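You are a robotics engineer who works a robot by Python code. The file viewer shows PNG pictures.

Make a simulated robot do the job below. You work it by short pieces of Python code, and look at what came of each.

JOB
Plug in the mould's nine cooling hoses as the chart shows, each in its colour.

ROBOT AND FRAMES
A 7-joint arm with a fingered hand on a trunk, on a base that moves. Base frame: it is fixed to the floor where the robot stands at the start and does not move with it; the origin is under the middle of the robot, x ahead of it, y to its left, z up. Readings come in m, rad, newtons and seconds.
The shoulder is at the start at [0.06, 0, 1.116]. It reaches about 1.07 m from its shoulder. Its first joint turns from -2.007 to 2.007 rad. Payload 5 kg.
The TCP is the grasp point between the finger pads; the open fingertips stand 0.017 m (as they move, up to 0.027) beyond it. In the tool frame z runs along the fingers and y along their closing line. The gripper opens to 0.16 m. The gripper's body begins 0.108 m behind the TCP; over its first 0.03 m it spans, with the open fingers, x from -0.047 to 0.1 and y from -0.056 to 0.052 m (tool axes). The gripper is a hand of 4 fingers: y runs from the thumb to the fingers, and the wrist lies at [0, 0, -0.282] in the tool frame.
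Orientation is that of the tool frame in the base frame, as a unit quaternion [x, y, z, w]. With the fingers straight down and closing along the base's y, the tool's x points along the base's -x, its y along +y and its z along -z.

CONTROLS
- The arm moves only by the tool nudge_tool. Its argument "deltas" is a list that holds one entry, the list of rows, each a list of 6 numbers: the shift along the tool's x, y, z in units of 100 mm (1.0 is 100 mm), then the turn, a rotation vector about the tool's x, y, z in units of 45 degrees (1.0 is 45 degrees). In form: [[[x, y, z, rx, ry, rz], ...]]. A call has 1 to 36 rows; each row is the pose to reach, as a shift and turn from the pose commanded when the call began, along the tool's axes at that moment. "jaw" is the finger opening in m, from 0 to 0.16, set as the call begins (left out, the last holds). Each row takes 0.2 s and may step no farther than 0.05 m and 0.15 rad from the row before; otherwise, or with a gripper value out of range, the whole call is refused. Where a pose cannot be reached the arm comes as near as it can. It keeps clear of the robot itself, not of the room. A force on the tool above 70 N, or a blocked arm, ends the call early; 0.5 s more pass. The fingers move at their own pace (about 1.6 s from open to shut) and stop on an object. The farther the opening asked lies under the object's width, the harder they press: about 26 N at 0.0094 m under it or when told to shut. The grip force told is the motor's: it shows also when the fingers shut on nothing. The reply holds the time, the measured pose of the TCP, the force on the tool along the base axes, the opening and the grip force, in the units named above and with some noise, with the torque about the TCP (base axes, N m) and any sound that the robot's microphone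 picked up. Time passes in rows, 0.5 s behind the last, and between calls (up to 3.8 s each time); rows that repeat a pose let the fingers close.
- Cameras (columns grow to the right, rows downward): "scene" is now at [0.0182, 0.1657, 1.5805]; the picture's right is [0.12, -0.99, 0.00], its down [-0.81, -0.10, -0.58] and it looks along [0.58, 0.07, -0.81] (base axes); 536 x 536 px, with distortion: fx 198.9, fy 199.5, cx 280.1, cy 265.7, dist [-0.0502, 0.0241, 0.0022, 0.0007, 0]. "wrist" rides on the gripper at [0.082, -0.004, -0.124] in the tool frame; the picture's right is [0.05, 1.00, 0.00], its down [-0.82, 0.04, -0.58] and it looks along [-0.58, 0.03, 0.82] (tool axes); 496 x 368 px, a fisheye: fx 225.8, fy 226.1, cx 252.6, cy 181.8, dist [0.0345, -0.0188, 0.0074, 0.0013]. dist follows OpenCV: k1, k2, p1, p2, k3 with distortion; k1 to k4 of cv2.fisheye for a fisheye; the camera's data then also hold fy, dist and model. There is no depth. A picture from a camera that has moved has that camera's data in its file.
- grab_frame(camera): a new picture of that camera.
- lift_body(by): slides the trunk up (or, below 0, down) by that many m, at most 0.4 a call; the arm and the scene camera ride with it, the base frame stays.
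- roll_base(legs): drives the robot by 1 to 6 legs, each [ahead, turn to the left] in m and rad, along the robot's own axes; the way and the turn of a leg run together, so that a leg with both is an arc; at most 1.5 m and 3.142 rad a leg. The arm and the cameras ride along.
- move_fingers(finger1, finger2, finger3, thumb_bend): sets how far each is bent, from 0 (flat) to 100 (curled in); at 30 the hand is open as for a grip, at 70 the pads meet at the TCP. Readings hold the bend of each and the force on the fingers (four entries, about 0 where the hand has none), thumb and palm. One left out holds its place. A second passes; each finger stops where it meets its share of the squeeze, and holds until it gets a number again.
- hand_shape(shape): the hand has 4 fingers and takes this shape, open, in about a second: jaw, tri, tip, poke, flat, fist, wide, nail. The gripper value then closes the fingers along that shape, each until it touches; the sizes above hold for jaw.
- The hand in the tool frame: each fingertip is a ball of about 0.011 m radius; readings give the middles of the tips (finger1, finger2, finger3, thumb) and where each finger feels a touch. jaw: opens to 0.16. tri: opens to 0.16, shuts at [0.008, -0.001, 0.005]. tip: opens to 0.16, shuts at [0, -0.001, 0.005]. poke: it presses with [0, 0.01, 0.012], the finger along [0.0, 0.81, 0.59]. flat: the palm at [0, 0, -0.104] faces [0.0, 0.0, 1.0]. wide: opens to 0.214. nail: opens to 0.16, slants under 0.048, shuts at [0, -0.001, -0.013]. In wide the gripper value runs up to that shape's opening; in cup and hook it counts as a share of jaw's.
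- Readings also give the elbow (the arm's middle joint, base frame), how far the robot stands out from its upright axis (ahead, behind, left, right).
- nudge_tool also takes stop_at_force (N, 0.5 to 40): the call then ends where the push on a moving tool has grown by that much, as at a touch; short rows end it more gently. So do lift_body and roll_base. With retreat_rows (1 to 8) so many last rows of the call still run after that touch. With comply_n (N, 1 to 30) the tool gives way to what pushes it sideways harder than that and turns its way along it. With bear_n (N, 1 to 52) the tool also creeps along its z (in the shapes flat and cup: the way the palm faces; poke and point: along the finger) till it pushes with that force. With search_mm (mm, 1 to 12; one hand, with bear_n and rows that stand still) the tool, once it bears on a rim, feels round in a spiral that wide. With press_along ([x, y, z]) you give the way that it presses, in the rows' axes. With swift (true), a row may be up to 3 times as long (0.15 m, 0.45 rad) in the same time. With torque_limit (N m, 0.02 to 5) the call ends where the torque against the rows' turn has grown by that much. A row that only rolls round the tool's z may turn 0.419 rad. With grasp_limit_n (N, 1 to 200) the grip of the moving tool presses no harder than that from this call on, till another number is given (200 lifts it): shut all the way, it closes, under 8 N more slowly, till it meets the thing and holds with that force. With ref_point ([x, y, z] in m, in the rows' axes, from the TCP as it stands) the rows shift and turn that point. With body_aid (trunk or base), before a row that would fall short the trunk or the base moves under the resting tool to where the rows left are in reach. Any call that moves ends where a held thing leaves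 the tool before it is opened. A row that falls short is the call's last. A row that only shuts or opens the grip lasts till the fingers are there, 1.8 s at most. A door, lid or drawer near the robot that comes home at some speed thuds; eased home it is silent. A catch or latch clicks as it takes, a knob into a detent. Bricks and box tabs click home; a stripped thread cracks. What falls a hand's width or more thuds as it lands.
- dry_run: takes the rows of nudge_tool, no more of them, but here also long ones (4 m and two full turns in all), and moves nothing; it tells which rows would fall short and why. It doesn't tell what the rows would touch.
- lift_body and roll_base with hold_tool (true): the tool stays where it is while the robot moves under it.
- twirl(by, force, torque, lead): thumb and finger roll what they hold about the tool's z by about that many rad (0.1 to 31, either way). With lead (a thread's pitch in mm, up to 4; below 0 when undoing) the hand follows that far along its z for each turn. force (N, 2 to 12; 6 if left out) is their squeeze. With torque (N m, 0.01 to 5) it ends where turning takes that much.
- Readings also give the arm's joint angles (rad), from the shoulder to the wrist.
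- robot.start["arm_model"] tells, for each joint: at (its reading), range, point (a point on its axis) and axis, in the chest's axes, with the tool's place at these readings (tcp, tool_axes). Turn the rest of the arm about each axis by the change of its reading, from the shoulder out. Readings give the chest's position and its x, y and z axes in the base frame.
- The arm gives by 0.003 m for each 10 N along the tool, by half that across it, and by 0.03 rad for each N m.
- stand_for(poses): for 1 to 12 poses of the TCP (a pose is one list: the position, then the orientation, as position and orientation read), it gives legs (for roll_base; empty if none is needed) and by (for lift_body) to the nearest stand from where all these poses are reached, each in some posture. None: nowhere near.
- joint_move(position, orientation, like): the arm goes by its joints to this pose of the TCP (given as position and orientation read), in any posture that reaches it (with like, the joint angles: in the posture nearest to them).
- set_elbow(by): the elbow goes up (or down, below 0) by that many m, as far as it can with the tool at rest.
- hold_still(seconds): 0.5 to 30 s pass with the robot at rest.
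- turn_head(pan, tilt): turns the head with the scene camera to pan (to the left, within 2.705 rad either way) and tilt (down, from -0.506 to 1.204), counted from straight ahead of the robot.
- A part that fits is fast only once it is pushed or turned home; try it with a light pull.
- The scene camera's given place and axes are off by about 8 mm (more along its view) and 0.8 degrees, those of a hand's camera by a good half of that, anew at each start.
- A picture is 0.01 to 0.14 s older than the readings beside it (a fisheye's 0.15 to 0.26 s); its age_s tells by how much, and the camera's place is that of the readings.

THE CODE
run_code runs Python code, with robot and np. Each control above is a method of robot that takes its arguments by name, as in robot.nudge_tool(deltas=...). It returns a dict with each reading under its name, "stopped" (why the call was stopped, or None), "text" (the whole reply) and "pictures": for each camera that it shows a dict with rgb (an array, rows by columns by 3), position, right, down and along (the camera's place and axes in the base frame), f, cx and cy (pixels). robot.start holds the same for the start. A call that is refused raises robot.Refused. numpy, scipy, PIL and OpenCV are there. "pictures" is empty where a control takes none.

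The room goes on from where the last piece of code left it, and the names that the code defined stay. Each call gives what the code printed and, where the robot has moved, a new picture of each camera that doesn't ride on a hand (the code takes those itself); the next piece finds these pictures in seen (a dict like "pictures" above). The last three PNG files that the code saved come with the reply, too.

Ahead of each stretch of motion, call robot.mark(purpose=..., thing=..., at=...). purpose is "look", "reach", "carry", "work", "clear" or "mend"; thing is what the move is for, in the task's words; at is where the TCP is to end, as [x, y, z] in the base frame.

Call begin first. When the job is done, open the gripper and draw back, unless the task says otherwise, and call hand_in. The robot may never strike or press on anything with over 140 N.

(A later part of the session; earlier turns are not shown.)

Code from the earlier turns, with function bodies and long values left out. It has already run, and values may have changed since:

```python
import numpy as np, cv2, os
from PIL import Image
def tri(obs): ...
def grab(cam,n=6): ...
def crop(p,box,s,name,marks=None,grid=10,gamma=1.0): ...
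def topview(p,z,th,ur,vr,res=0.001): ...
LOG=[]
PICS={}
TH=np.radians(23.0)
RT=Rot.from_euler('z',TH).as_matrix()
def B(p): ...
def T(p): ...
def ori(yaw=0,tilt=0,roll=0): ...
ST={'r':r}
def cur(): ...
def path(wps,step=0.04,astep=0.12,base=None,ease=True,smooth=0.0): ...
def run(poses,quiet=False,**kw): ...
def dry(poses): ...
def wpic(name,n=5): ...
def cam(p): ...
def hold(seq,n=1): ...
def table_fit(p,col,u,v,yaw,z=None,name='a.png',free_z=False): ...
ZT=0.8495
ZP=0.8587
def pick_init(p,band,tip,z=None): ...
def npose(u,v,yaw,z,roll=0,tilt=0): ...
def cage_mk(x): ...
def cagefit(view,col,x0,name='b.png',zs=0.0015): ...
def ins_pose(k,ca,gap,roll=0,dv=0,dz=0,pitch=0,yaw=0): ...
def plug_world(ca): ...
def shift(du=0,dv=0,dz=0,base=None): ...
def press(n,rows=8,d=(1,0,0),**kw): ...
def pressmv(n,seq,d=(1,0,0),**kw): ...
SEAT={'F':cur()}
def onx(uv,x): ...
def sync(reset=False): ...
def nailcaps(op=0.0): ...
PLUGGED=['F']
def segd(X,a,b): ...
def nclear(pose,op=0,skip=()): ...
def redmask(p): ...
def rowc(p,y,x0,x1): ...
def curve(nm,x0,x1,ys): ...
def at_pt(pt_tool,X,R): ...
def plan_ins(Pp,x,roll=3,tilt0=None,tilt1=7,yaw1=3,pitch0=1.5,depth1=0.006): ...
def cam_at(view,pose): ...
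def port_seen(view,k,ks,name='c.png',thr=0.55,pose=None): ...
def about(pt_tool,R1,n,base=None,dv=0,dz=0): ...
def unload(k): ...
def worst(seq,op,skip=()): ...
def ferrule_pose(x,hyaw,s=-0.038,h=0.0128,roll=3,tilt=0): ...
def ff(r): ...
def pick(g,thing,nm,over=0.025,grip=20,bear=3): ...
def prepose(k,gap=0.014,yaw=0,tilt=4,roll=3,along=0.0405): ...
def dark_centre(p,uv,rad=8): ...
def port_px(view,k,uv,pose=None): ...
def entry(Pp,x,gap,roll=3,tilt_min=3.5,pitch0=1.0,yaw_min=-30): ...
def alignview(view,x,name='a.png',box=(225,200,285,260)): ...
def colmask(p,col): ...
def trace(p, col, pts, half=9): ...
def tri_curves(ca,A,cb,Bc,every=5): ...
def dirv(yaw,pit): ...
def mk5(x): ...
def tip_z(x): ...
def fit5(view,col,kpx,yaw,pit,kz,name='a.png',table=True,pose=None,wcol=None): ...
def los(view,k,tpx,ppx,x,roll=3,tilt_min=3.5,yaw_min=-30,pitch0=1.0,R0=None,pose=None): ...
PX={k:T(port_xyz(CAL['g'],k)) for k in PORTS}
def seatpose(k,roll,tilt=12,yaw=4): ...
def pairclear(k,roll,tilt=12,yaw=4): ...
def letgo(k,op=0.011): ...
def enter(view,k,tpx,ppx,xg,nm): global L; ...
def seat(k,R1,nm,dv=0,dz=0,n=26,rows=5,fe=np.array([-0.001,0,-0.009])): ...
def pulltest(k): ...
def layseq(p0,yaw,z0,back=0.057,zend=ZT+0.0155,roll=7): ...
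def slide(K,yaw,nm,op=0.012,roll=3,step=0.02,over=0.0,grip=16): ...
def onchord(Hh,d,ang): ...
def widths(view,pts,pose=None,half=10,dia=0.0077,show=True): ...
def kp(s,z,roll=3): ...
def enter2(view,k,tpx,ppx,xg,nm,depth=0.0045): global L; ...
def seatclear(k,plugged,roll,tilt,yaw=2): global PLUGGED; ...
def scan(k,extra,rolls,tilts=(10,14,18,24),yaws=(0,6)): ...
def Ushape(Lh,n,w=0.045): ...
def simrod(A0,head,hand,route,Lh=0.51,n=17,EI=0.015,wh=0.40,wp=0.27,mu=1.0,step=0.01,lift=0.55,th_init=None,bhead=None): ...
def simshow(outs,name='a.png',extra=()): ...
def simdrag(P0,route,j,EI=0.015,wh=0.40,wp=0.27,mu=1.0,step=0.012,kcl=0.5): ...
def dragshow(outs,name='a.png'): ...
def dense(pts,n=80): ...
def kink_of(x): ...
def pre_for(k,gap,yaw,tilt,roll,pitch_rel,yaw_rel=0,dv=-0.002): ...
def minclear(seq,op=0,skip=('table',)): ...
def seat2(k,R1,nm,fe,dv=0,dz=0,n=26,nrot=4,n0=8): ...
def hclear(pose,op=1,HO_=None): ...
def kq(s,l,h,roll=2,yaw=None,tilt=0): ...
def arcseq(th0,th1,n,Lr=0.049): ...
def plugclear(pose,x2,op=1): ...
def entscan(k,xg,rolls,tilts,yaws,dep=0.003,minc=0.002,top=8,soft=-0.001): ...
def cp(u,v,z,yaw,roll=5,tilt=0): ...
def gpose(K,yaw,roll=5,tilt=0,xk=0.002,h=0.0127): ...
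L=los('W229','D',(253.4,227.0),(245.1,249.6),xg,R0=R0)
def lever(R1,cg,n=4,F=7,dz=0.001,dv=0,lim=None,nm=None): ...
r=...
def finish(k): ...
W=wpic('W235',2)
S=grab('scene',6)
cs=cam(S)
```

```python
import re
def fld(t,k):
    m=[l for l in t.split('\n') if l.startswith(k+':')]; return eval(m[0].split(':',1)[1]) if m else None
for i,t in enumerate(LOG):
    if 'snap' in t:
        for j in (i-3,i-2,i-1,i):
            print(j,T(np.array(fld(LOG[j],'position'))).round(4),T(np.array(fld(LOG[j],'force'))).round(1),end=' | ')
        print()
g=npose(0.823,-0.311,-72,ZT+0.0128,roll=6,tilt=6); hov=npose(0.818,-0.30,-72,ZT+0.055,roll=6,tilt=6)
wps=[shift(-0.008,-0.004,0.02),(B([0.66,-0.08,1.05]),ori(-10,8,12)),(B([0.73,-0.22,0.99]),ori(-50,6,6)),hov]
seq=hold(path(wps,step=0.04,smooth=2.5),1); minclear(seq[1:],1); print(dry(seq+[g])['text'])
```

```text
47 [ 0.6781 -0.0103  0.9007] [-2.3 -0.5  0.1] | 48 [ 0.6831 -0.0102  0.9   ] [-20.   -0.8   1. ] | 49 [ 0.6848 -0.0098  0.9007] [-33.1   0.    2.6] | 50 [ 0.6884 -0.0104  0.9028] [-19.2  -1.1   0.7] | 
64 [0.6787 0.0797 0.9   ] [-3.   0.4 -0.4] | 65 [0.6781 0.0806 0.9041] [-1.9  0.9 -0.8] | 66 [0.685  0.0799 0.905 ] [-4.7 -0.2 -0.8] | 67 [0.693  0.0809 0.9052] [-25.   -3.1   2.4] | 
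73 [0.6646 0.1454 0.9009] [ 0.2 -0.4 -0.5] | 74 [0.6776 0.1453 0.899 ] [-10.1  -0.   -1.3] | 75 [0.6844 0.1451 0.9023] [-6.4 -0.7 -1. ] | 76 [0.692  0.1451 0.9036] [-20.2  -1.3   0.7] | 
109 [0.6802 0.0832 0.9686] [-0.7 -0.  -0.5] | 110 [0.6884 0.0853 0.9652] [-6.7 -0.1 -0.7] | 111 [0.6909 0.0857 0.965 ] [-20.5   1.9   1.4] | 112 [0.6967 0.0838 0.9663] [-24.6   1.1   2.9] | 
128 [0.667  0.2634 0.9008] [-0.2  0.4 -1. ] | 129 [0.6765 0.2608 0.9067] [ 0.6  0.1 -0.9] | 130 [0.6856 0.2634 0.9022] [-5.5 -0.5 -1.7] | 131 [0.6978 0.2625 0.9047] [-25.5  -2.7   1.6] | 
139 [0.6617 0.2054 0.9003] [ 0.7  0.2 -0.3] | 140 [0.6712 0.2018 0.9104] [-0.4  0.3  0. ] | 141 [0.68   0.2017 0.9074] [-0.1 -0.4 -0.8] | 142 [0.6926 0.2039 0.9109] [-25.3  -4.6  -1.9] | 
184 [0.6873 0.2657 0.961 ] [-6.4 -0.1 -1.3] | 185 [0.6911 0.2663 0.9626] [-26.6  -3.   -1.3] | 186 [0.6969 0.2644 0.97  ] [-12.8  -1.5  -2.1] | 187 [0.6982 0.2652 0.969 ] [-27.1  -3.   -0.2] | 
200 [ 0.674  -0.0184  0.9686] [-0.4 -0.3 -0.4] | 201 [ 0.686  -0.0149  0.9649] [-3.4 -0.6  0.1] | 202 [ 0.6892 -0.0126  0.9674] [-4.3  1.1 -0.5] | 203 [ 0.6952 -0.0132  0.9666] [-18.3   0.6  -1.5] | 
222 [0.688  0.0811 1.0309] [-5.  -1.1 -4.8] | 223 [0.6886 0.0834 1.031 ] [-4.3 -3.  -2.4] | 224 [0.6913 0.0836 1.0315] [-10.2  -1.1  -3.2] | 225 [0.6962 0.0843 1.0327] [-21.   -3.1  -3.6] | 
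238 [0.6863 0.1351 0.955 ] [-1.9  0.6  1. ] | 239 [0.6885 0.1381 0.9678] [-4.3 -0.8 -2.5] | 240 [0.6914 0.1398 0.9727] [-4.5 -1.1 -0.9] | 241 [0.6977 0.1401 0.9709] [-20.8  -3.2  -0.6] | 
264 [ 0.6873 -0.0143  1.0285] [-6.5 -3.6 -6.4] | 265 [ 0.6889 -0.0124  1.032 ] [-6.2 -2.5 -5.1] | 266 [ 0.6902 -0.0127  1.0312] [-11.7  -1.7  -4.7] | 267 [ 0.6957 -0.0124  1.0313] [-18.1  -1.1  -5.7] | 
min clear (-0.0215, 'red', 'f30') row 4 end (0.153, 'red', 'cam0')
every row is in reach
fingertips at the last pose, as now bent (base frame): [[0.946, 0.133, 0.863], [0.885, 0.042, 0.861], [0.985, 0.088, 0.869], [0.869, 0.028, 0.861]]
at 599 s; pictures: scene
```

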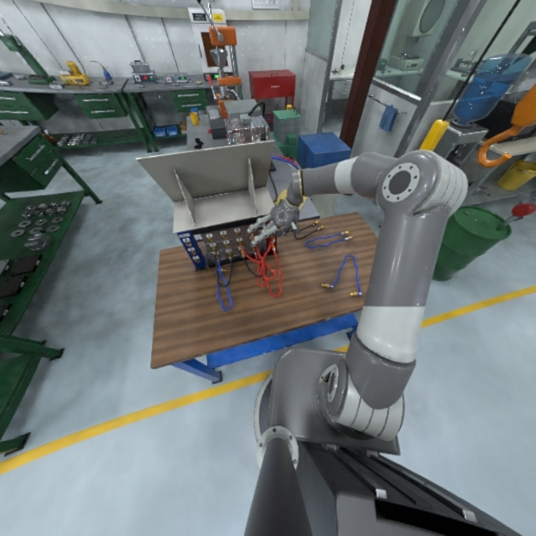

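```python
wps=[shift(-0.008,-0.002,0.02),(B([0.645,-0.06,1.07]),ori(5,8,14)),(B([0.655,-0.19,1.05]),ori(-12,6,8)),(B([0.74,-0.28,0.97]),ori(-52,6,6)),hov]
seq=[ST['cmd']]+hold(path(wps,step=0.042,smooth=2.5),1); mc=minclear(seq[2:],1); print(dry(seq)['text'].split('\n')[0])
robot.mark(purpose='reach',thing='last black hose, first plug',at=[float(q) for q in g[0]])
if mc>0.004:
    r=run(seq,jaw=0.017,grasp_limit_n=18); ff(r)
    W=wpic('W236',4); c=cam_at('W236',ST['cmd'])
    crop(W,(190,100,330,240),6,'a.png',grid=10,gamma=0.7)
    Image.fromarray(W['rgb']).resize((992,736),Image.LANCZOS).save('b.png')
```

```text
min clear (0.0238, 'foot', 'f30') row 3 end (0.153, 'red', 'cam0')
every row is in reach
t 603.9 uvz [ 0.8193 -0.3001  0.8903] F(uvz) [-0.3  0.9 -0.2] Tq [-0.   -0.01  0.01] gap 0.0159 grip 0.1 stop None
   q [-0.037, 1.353, 0.091, 0.538, -0.485, 1.309, -0.981] elbow [ 0.415 -0.157  1.252] chest z 1.2089
   >> joints allow a turn about the tool's z of: [4.189, -2.094]
   >> stops so far: 1, the hardest at 97 N
   [-0.2788  0.8788 -0.2   ] ['finger forces: [0.1, 0.1, 0.0, 0.0, 0.1, 0.0]'] [] []
at 604 s; pictures: scene, a.png, b.png
```

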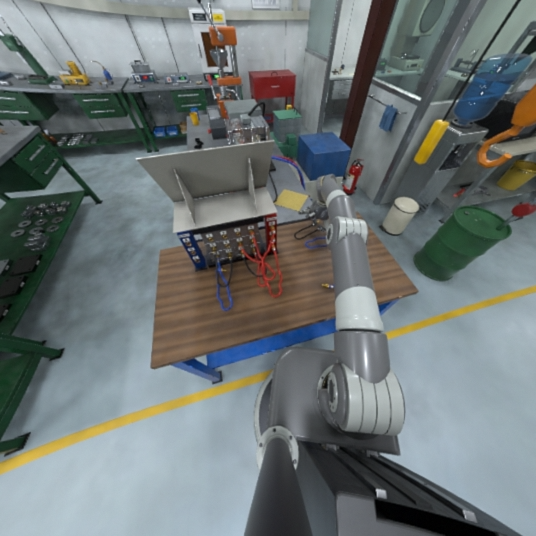

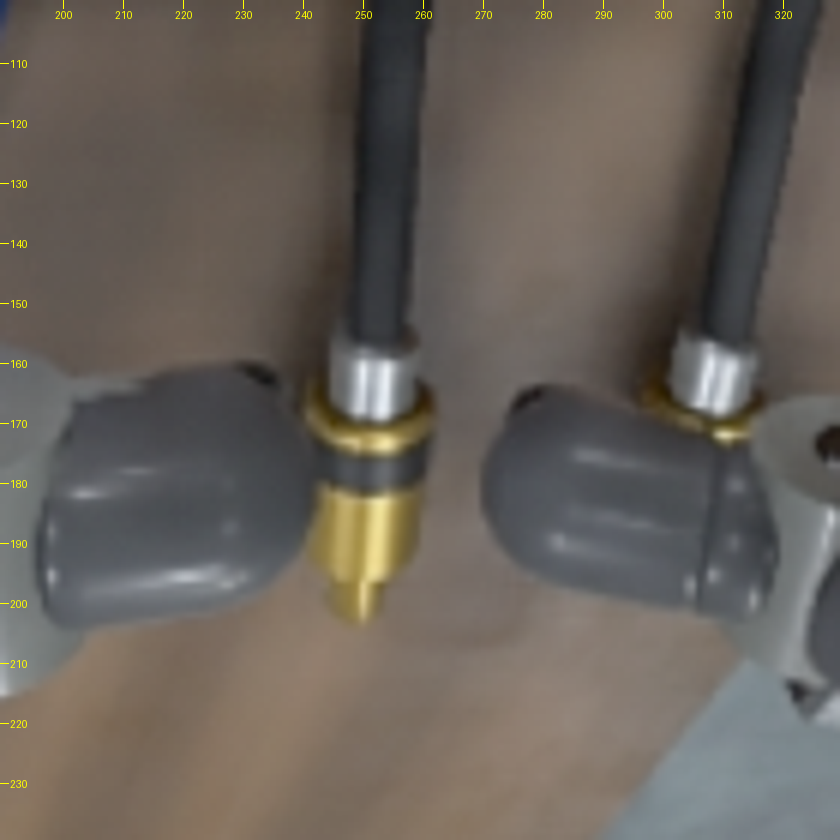

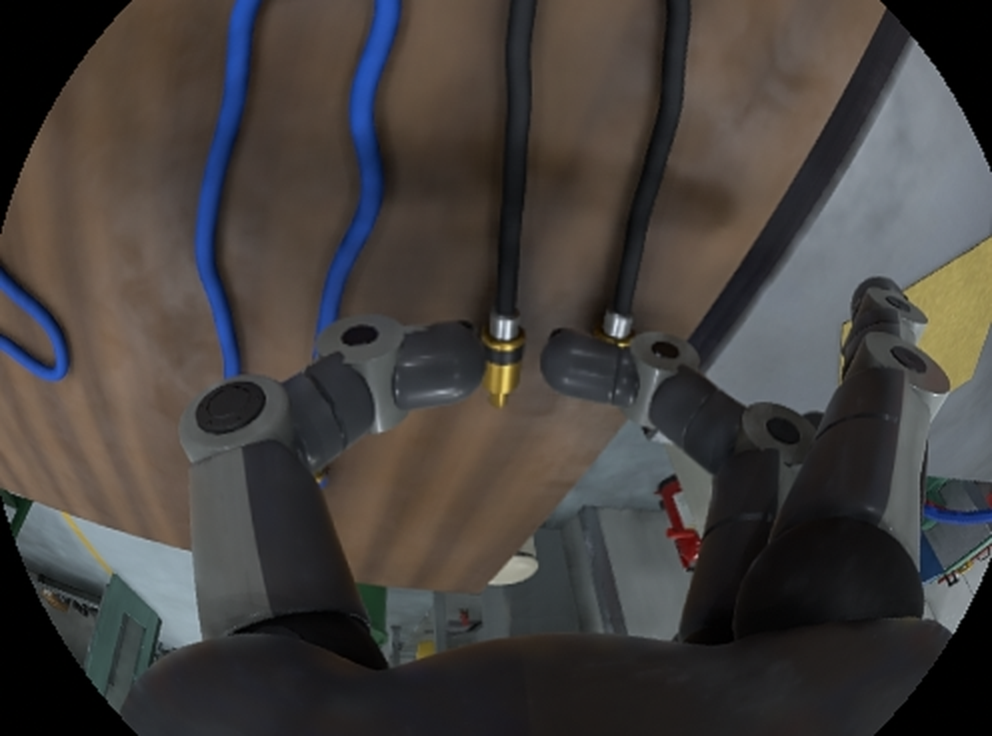

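```python
x=table_fit(c,'black',*pick_init(c,(251,176),(249.5,201)),name='b.png'); K=kink_of(x); print(K)
topview(c,ZT,TH,(0.70,1.06),(-0.50,-0.10),0.0005).save('a.png')
crop(S,(265,175,345,235),10,'c.png')
```

```text
plug [  0.8313  -0.3268 -72.7804] cost 370.1
[ 0.8266 -0.3114]
at 604 s; pictures: b.png, a.png, c.png
```

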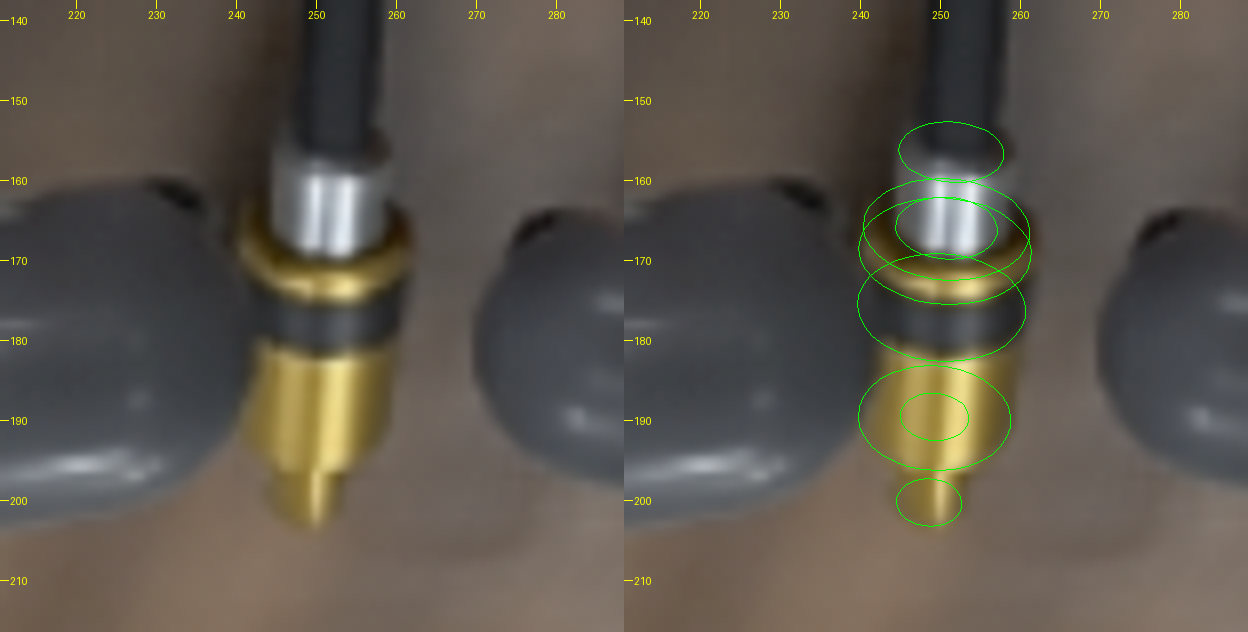

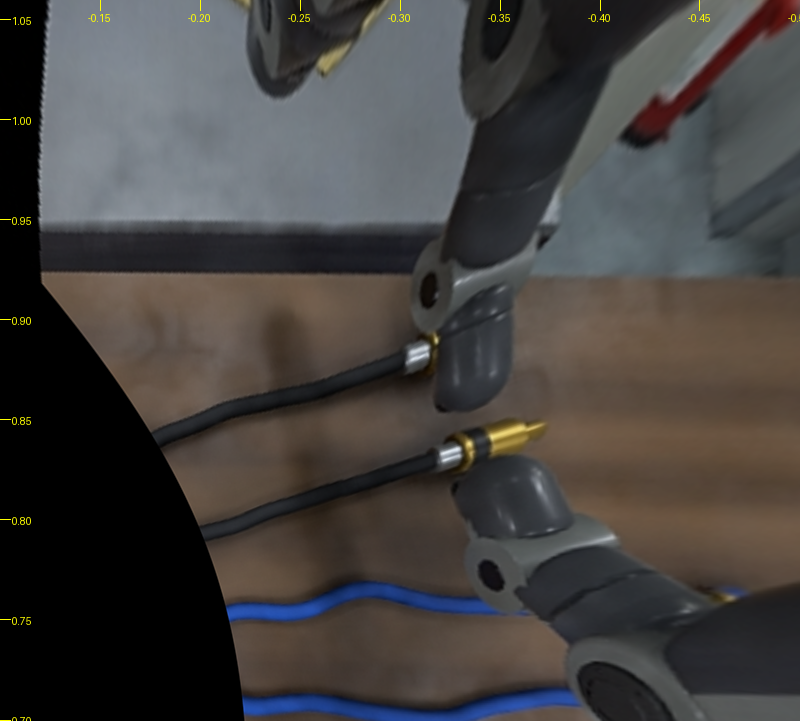

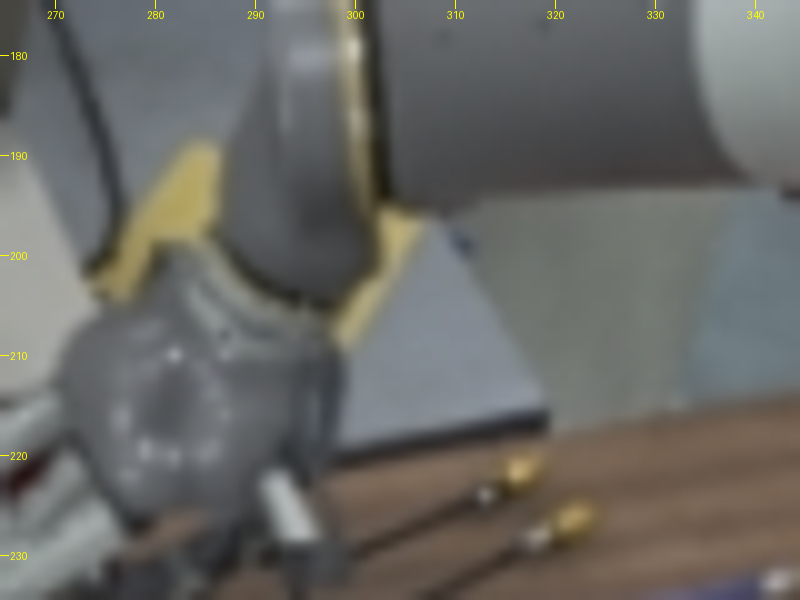

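```python
g=gpose(np.r_[K,ZP],x[2]+1,roll=8,tilt=3,xk=0.0028,h=0.0143); print(T(g[0]),g[1].T@(B(np.r_[K,ZP])-g[0]),nclear(g,1)['table'])
seq=path([shift(0,0,0.016,base=g),g],step=0.013); t=dry(seq)['text'].split('\n')[0]; print(t)
if t.startswith('every'):
    r=run(seq,stop_at_force=4); ff(r)
    W=wpic('W237',3); crop(W,(205,140,305,250),8,'a.png',grid=5,gamma=0.6)
    x5=fit5('W237','black',(254,173),x[2],0,ZP,name='b.png',pose=cur())
```

```text
[ 0.8299 -0.3137  0.8511] [ 0.0028 -0.0014 -0.008 ] (-0.0008, 'th1')
would fall short: row 3, 4, 5 (row 3: the arm is stretched; short by 0.006 m and 0.017 rad; no clear posture reaches the last pose from here; it does with the base 0.1 m ahead and 0.0 to the left; it does with the tool turned by [-0.017, -0.262, -0.017] rad about the base axes; with body_aid the robot looks for a place from which the rows are in reach)
at 604 s; pictures: scene
```

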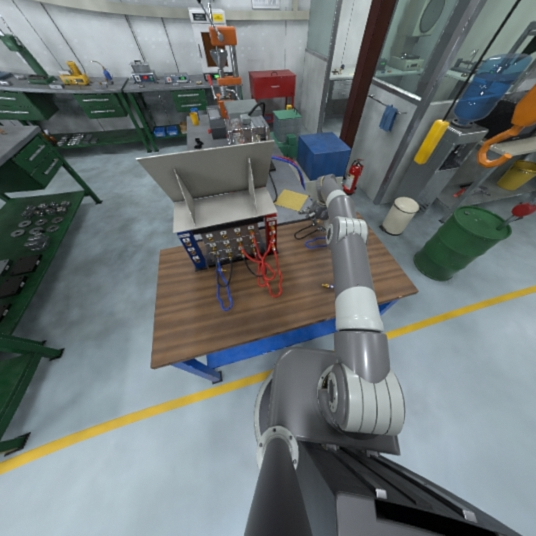

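```python
for ti in (7,9,11):
    g=gpose(np.r_[K,ZP],x[2]+1,roll=8.5,tilt=ti,xk=0.0028,h=0.0145)
    seq=path([shift(0,0,0.016,base=g),g],step=0.013); t=dry(seq+[shift(0.003,-0.002,-0.003,base=g)])['text'].split('\n')[0]; print(ti,t[:60])
    if t.startswith('every'): break
print(T(g[0]),g[1].T@(B(np.r_[K,ZP])-g[0]),nclear(g,1)['table'])
if t.startswith('every'):
    r=run(seq,stop_at_force=4); ff(r)
    W=wpic('W237',3); crop(W,(205,140,305,250),8,'a.png',grid=5,gamma=0.6)
    x5=fit5('W237','black',(254,173),x[2],0,ZP,name='b.png',pose=cur())
```

```text
7 every row is in reach
[ 0.8301 -0.3142  0.8514] [ 0.0028 -0.0014 -0.0079] (-0.0011, 'th1')
t 606.2 uvz [ 0.8289 -0.3132  0.8514] F(uvz) [ 0.3 -1.1  3.4] Tq [-0.04  0.07  0.03] gap 0.0167 grip 0.0 stop None
   q [-0.021, 1.435, 0.106, 0.48, -0.461, 1.218, -0.965] elbow [ 0.418 -0.161  1.221] chest z 1.209
   >> touch: [-, -, -, [0.0057, -0.0227, -0.003]]
   >> joints allow a turn about the tool's z of: [4.189, -2.094]
   >> stops so far: 1, the hardest at 97 N
   [ 0.2927 -1.102   3.4   ] ['finger forces: [0.0, 0.0, 0.1, 0.0, 2.8, 0.1]'] ['touch: [-, -, -, [0.0057, -0.0227, -0.003]]'] []
kink [ 0.8253 -0.3098  0.8584] yaw -72.7 pitch -1.2 cost 63 tipz 0.8490 in tool [ 0.0034 -0.0013 -0.0078] axis [-0.99 -0.02  0.14]
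at 606 s; pictures: scene, a.png, b.png
```

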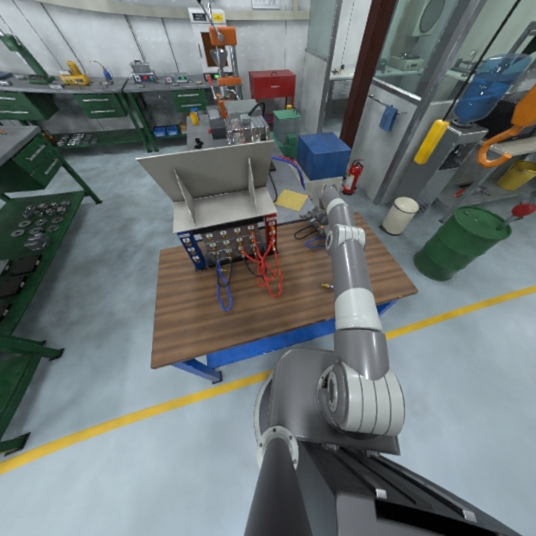

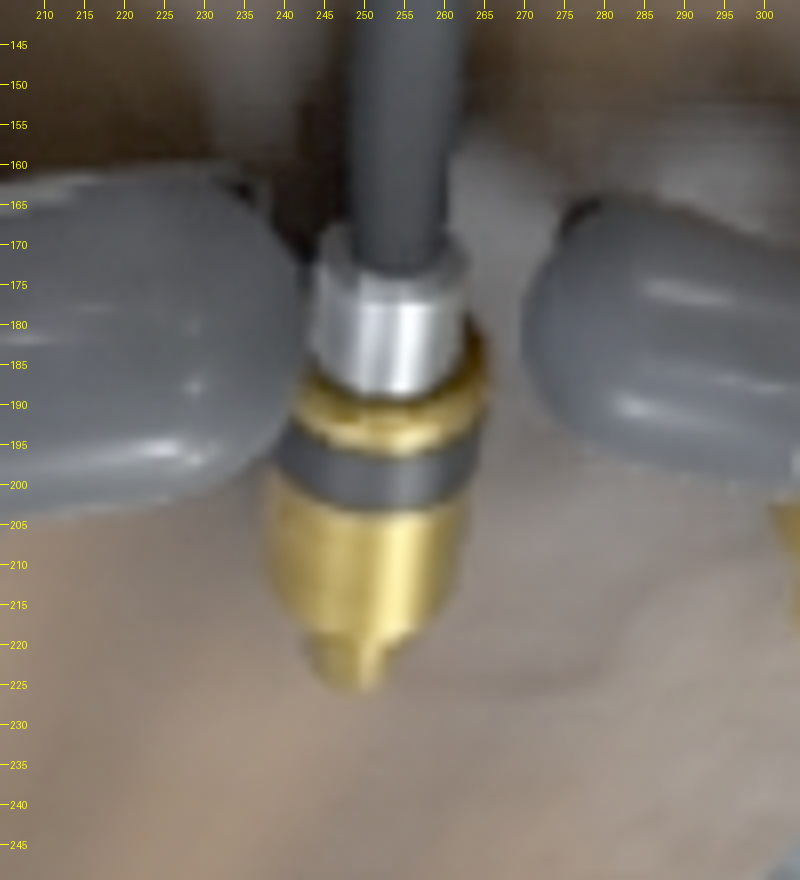

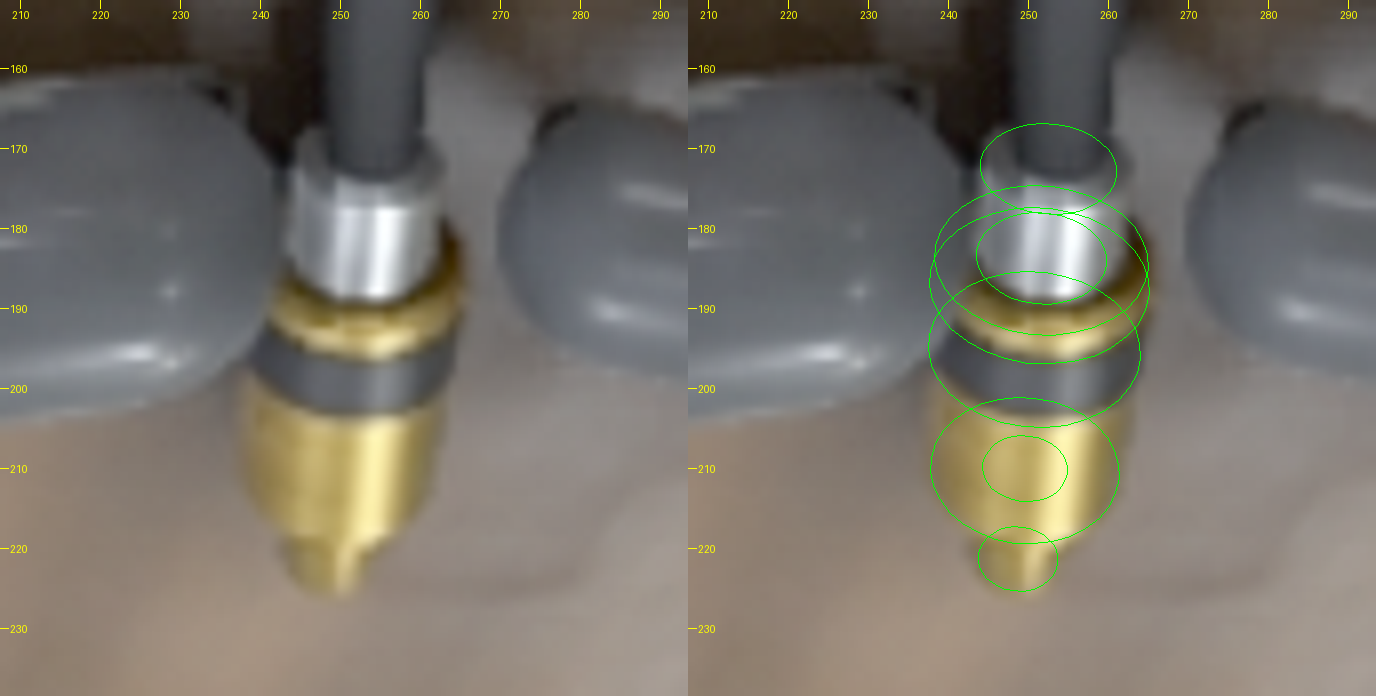

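```python
p,R=ST['cmd']; g=(p+R@np.array([0.0006,0,-0.0003]),R)
r=run([g,g],jaw=0,grasp_limit_n=18); ff(r)
robot.mark(purpose='carry',thing='last black hose, to the mould',at=[float(q) for q in B(PX['C']+[-0.045,0,-0.008])])
if r['finger_gap']<0.0075 and r['finger forces'][1]>2:
    r=run(hold([shift(0,0,0.004),shift(-0.001,0.001,0.012),shift(-0.004,0.004,0.026)],0),grasp_limit_n=14); ff(r)
W=wpic('W238',3); crop(W,(205,140,305,250),8,'a.png',grid=5,gamma=0.6)
xg=cagefit('W238','black',[-0.001,-0.007,0.035,7,0])
```

```text
t 607.4 uvz [ 0.83   -0.3121  0.8499] F(uvz) [0.1 0.5 0.2] Tq [0.02 0.03 0.01] gap 0.0067 grip 8.4 stop None
   q [-0.021, 1.436, 0.106, 0.48, -0.461, 1.218, -0.965] elbow [ 0.418 -0.161  1.221] chest z 1.2089
   >> touch: [-, [-0.0019, 0.0037, -0.0103], -, [-0.0012, -0.0076, -0.0092]]
   >> joints allow a turn about the tool's z of: [4.189, -2.094]
   >> stops so far: 1, the hardest at 97 N
   [0.1033 0.4993 0.2   ] ['finger forces: [0.0, 12.0, 0.1, 0.0, 12.8, 0.0]'] ['touch: [-, [-0.0019, 0.0037, -0.0103], -, [-0.0012, -0.0076, -0.0092]]'] []
t 608.5 uvz [ 0.8263 -0.3097  0.8764] F(uvz) [-0.9  0.6  0.1] Tq [-0.02 -0.01  0.01] gap 0.0055 grip 6.1 stop None
   q [-0.017, 1.344, 0.108, 0.599, -0.454, 1.185, -0.944] elbow [ 0.415 -0.163  1.257] chest z 1.2089
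   >> touch: [-, [-0.0011, 0.0049, -0.0097], -, [-0.0021, -0.007, -0.0099]]
   >> joints allow a turn about the tool's z of: [4.189, -2.094]
   >> stops so far: 1, the hardest at 97 N
   [-0.9344  0.6139  0.1   ] ['finger forces: [0.0, 5.1, 0.0, 0.0, 5.2, 0.0]'] ['touch: [-, [-0.0011, 0.0049, -0.0097], -, [-0.0021, -0.007, -0.0099]]'] []
cage: y -0.0001 z -0.0068 along 0.0346 pitch 4.3 yaw 1.7 cost 351
at 608 s; pictures: scene, a.png, b.png
```

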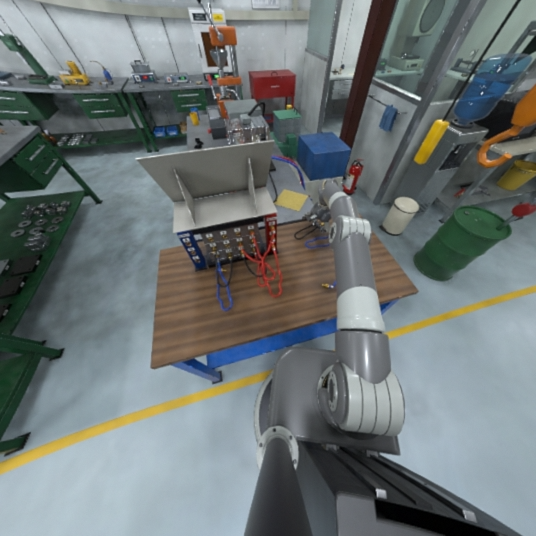

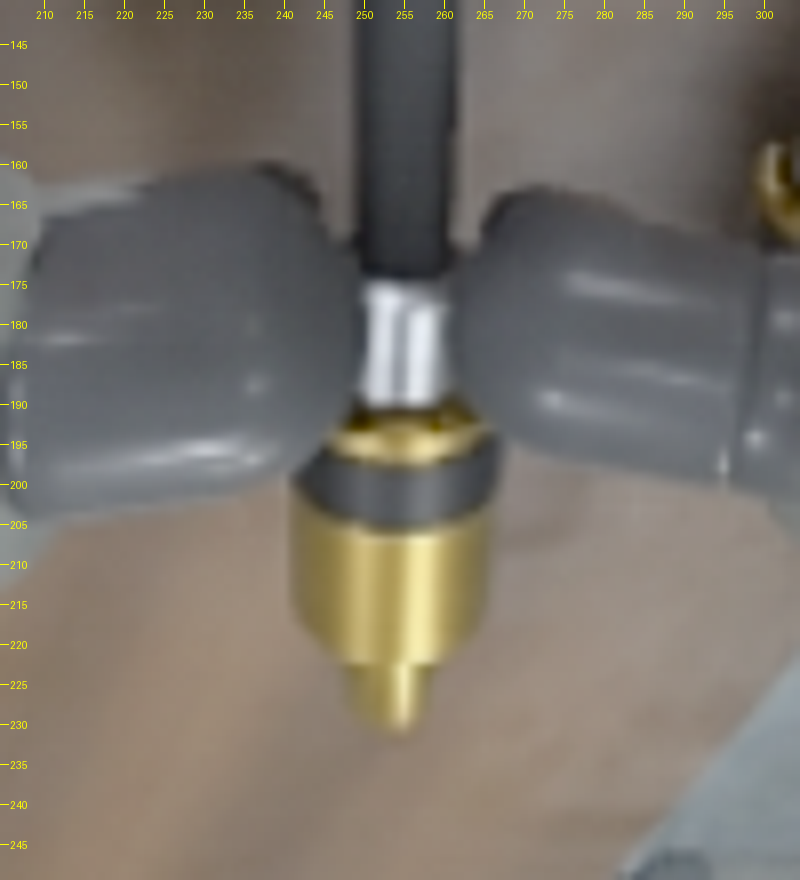

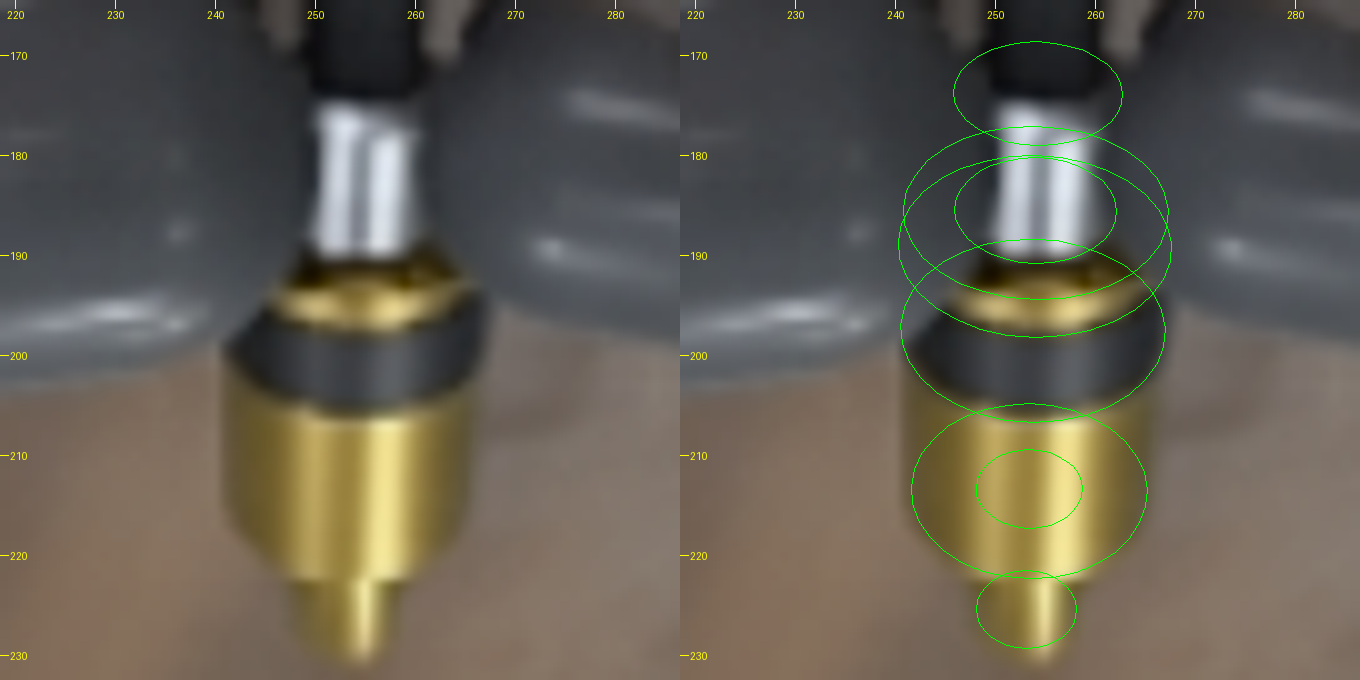

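```python
wps=[(B([0.815,-0.30,1.0]),ori(-70,6,8)),(B([0.79,-0.29,1.13]),ori(-62,4,8)),(B([0.68,-0.25,1.21]),ori(-40,2,5)),(B([0.52,-0.10,1.22]),ori(-10,0,3)),(B([0.48,0.15,1.22]),ori(0,0,3)),(B([0.54,0.37,1.20]),ori(0,0,3))]
seq=hold(path(wps,step=0.036,smooth=3),2); mc=minclear(seq,0); t=dry(seq)['text'].split('\n')[0]; print(t,len(seq))
if t.startswith('every') and mc>0.02:
    r=run(seq); ff(r)
    W=wpic('W239',3); Image.fromarray(W['rgb']).resize((992,736),Image.LANCZOS).save('a.png')
    S=grab('scene',1); PICS['S26']=S; crop(S,(110,190,260,330),6,'c.png',grid=10)
    xg=cagefit('W239','black',xg)
```

```text
min clear (0.0701, 'chart', 'f30') row 14 end (0.146, 'chart', 'body0')
every row is in reach 35
t 616.0 uvz [0.5403 0.3708 1.1977] F(uvz) [ 0.2  0.1 -1. ] Tq [ 0.02 -0.04 -0.02] gap 0.0035 grip 14.1 stop None
   q [-0.672, 0.576, 0.618, 1.281, -0.764, 1.604, -1.182] elbow [0.279 0.06  1.515] chest z 1.2089
   >> touch: [-, [-0.0017, 0.005, -0.0091], -, [-0.0027, -0.0058, -0.01]]
   >> joints allow a turn about the tool's z of: [4.538, -1.92]
   >> stops so far: 1, the hardest at 97 N
   [ 0.5384 -0.0113  0.1   ] ['finger forces: [0.1, 8.6, 0.0, 0.0, 9.5, 0.0]'] ['touch: [-, [-0.0017, 0.005, -0.0091], -, [-0.0027, -0.0058, -0.01]]'] []
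cage: y -0.0004 z -0.0056 along 0.0354 pitch -7.7 yaw 2.6 cost 109
at 618 s; pictures: scene, a.png, c.png, b.png
```

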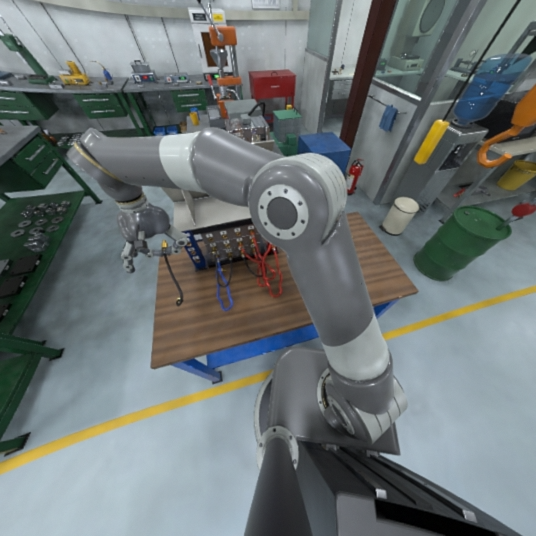

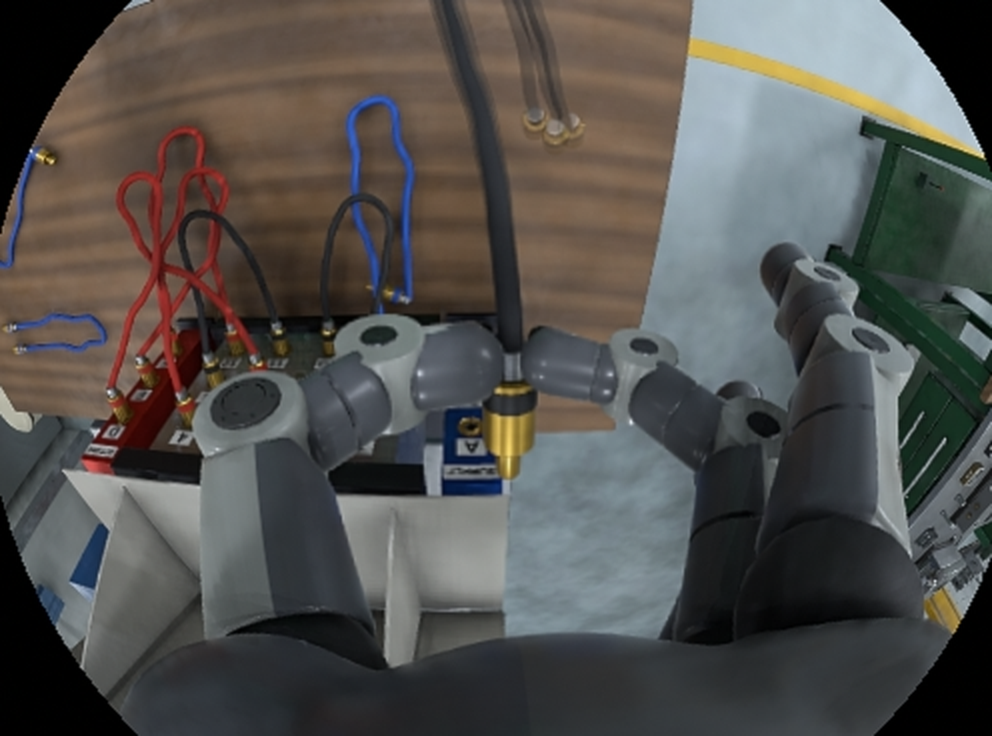

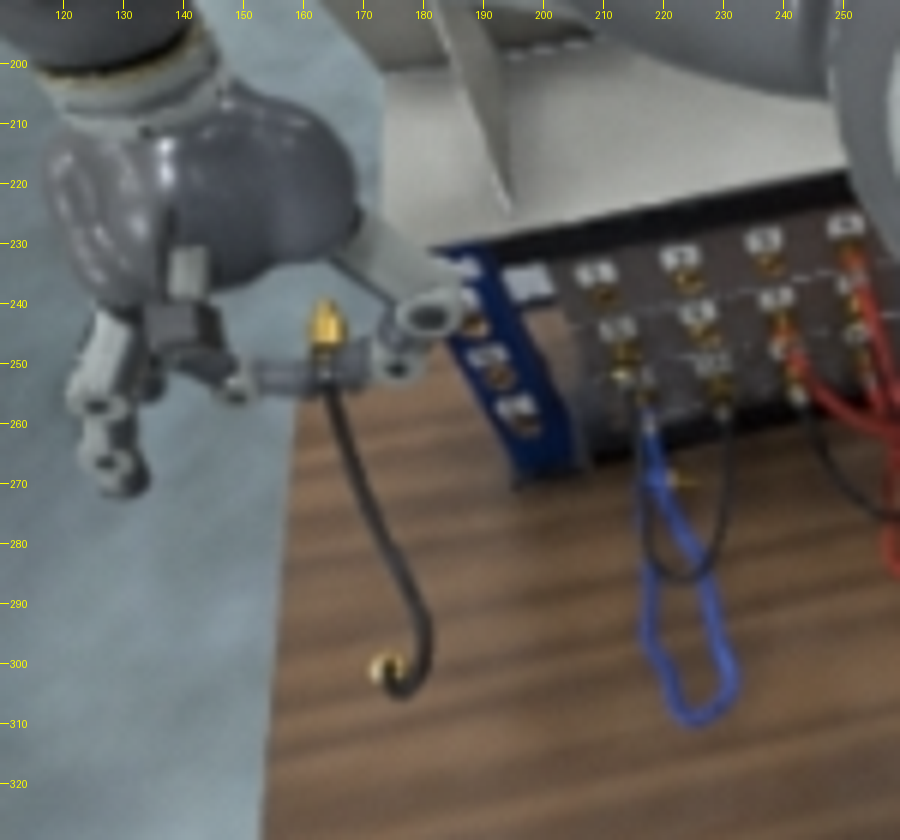

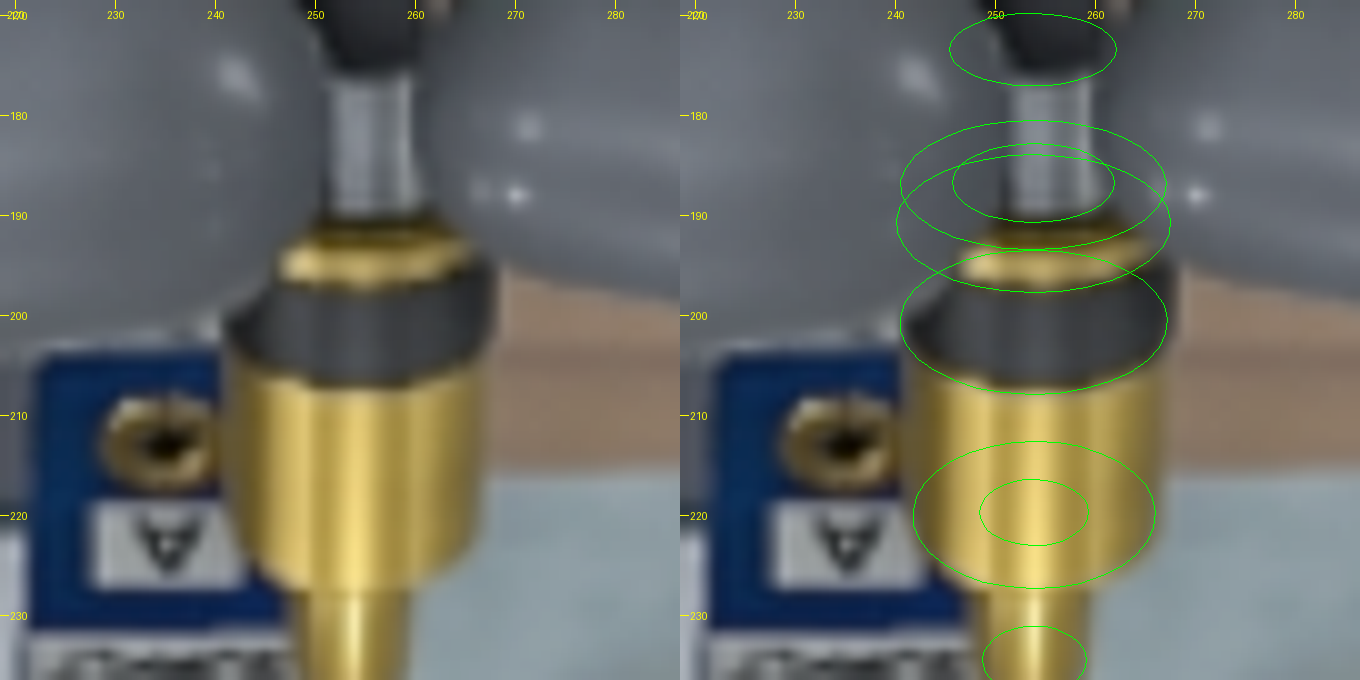

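```python
W=wpic('W240',1); S=grab('scene',1); cs=cam(S); c=cam_at('W240',ST['cmd'])
crop(W,(200,0,330,110),7,'a.png'); crop(S,(150,270,200,320),14,'b.png',grid=5)
X,e=tri([(c,np.array([275.,61])),(cs,np.array([174.,300.5]))]); print(T(X),e)
```

```text
[0.4828 0.4115 1.0233] [array([ 5. , -1.9]), array([ 1.9, -1.1])]
at 622 s; pictures: a.png, b.png
```

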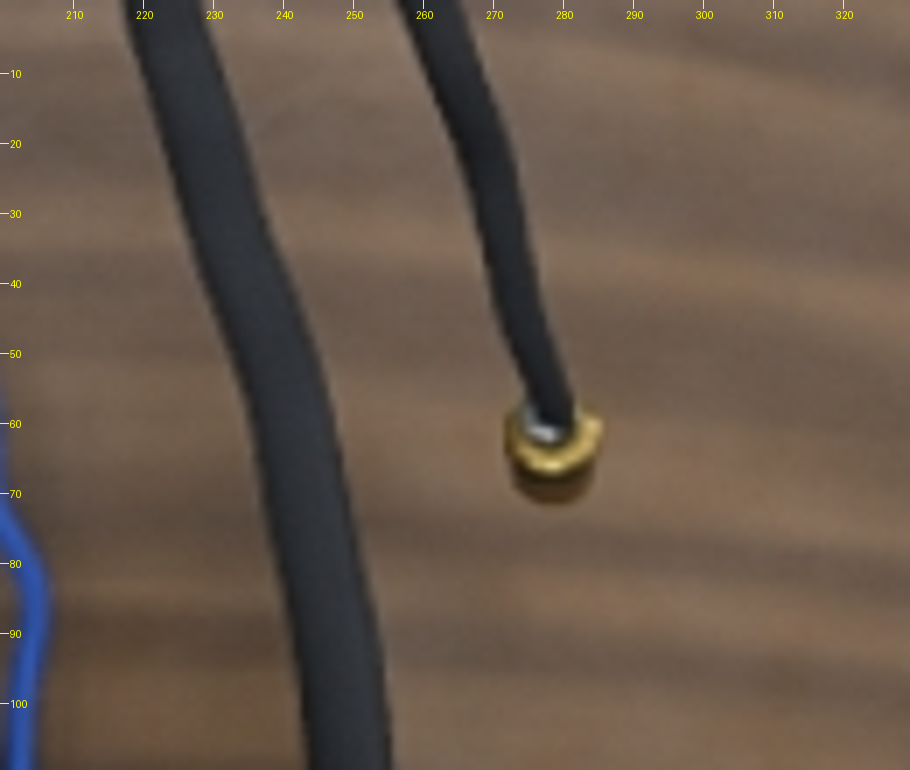

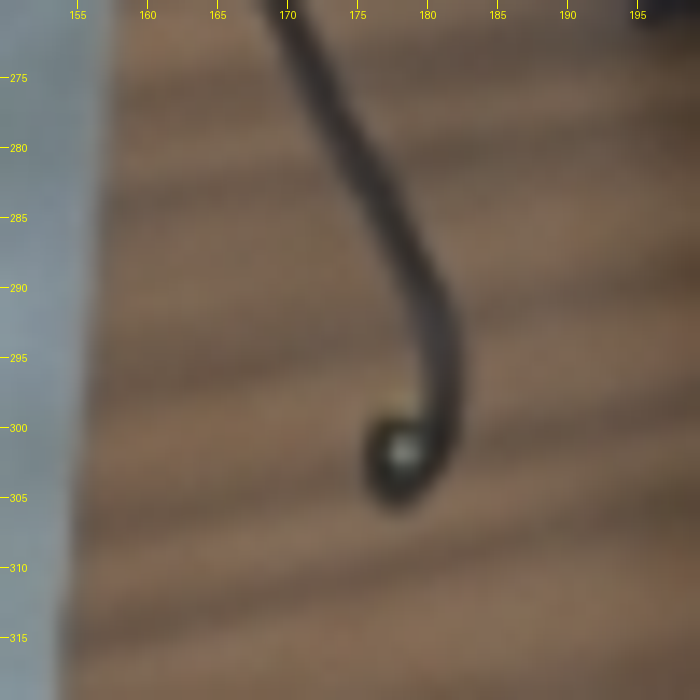

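```python
pre=pre_for('C',0.022,0,4,3,-5,2); print(T(pre[0]),nclear(pre,0))
P=lambda u,v,z,y=0,t=2:(B([u,v,z]),ori(y,t,3))
s1=path([P(0.62,0.45,1.16),P(0.65,0.485,1.09)],step=0.022,smooth=3.5)
s2=path([P(0.65,0.483,1.064),P(0.648,0.46,1.04),P(0.648,0.42,1.0),P(0.65,0.385,0.958,0,4),shift(-0.006,0.006,0.015,base=pre),pre],base=s1[-1],step=0.016,smooth=2)
seq=hold(s1+s2,1); mc=minclear(seq,0); t=dry(seq)['text'].split('\n')[0]; print(t,len(seq))
if t.startswith('every') and mc>0.003:
    r=run(seq); ff(r)
    W=wpic('W241',3); c=cam_at('W241',ST['cmd']); Image.fromarray(W['rgb']).resize((992,736),Image.LANCZOS).save('c.png')
    crop(W,(205,160,295,280),8,'a.png',grid=5,gamma=0.55)
    xg=cagefit('W241','black',xg)
```

```text
[0.6615 0.3577 0.8982] {'hose5': (0.0161, 'th2'), 'hose9': (0.0237, 'th2'), 'foot': (0.0326, 'wrist0'), 'top': (0.0332, 'body0')}
min clear (0.0161, 'hose5', 'th2') row 28 end (0.0161, 'hose5', 'th2')
every row is in reach 30
t 630.0 uvz [0.6619 0.3589 0.8969] F(uvz) [-0.2  0.2 -0.5] Tq [-0.02  0.02  0.06] gap 0.0009 grip 13.3 stop None
   q [-0.668, 1.098, 0.545, 1.176, -0.894, 1.089, -0.984] elbow [0.4   0.089 1.358] chest z 1.211
   >> touch: [-, [-0.0015, 0.0043, -0.0023], -, [0.0003, -0.0064, -0.0018]]
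   >> joints allow a turn about the tool's z of: [5.061, -2.094]
   >> stops so far: 1, the hardest at 97 N
   [-0.2371  0.2093 -0.5   ] ['finger forces: [0.0, 11.9, 0.1, 0.1, 12.0, 0.0]'] ['touch: [-, [-0.0015, 0.0043, -0.0023], -, [0.0003, -0.0064, -0.0018]]'] []
cage: y -0.0001 z -0.0052 along 0.0338 pitch -1.3 yaw -0.5 cost 425
at 630 s; pictures: scene, c.png, a.png, b.png
```

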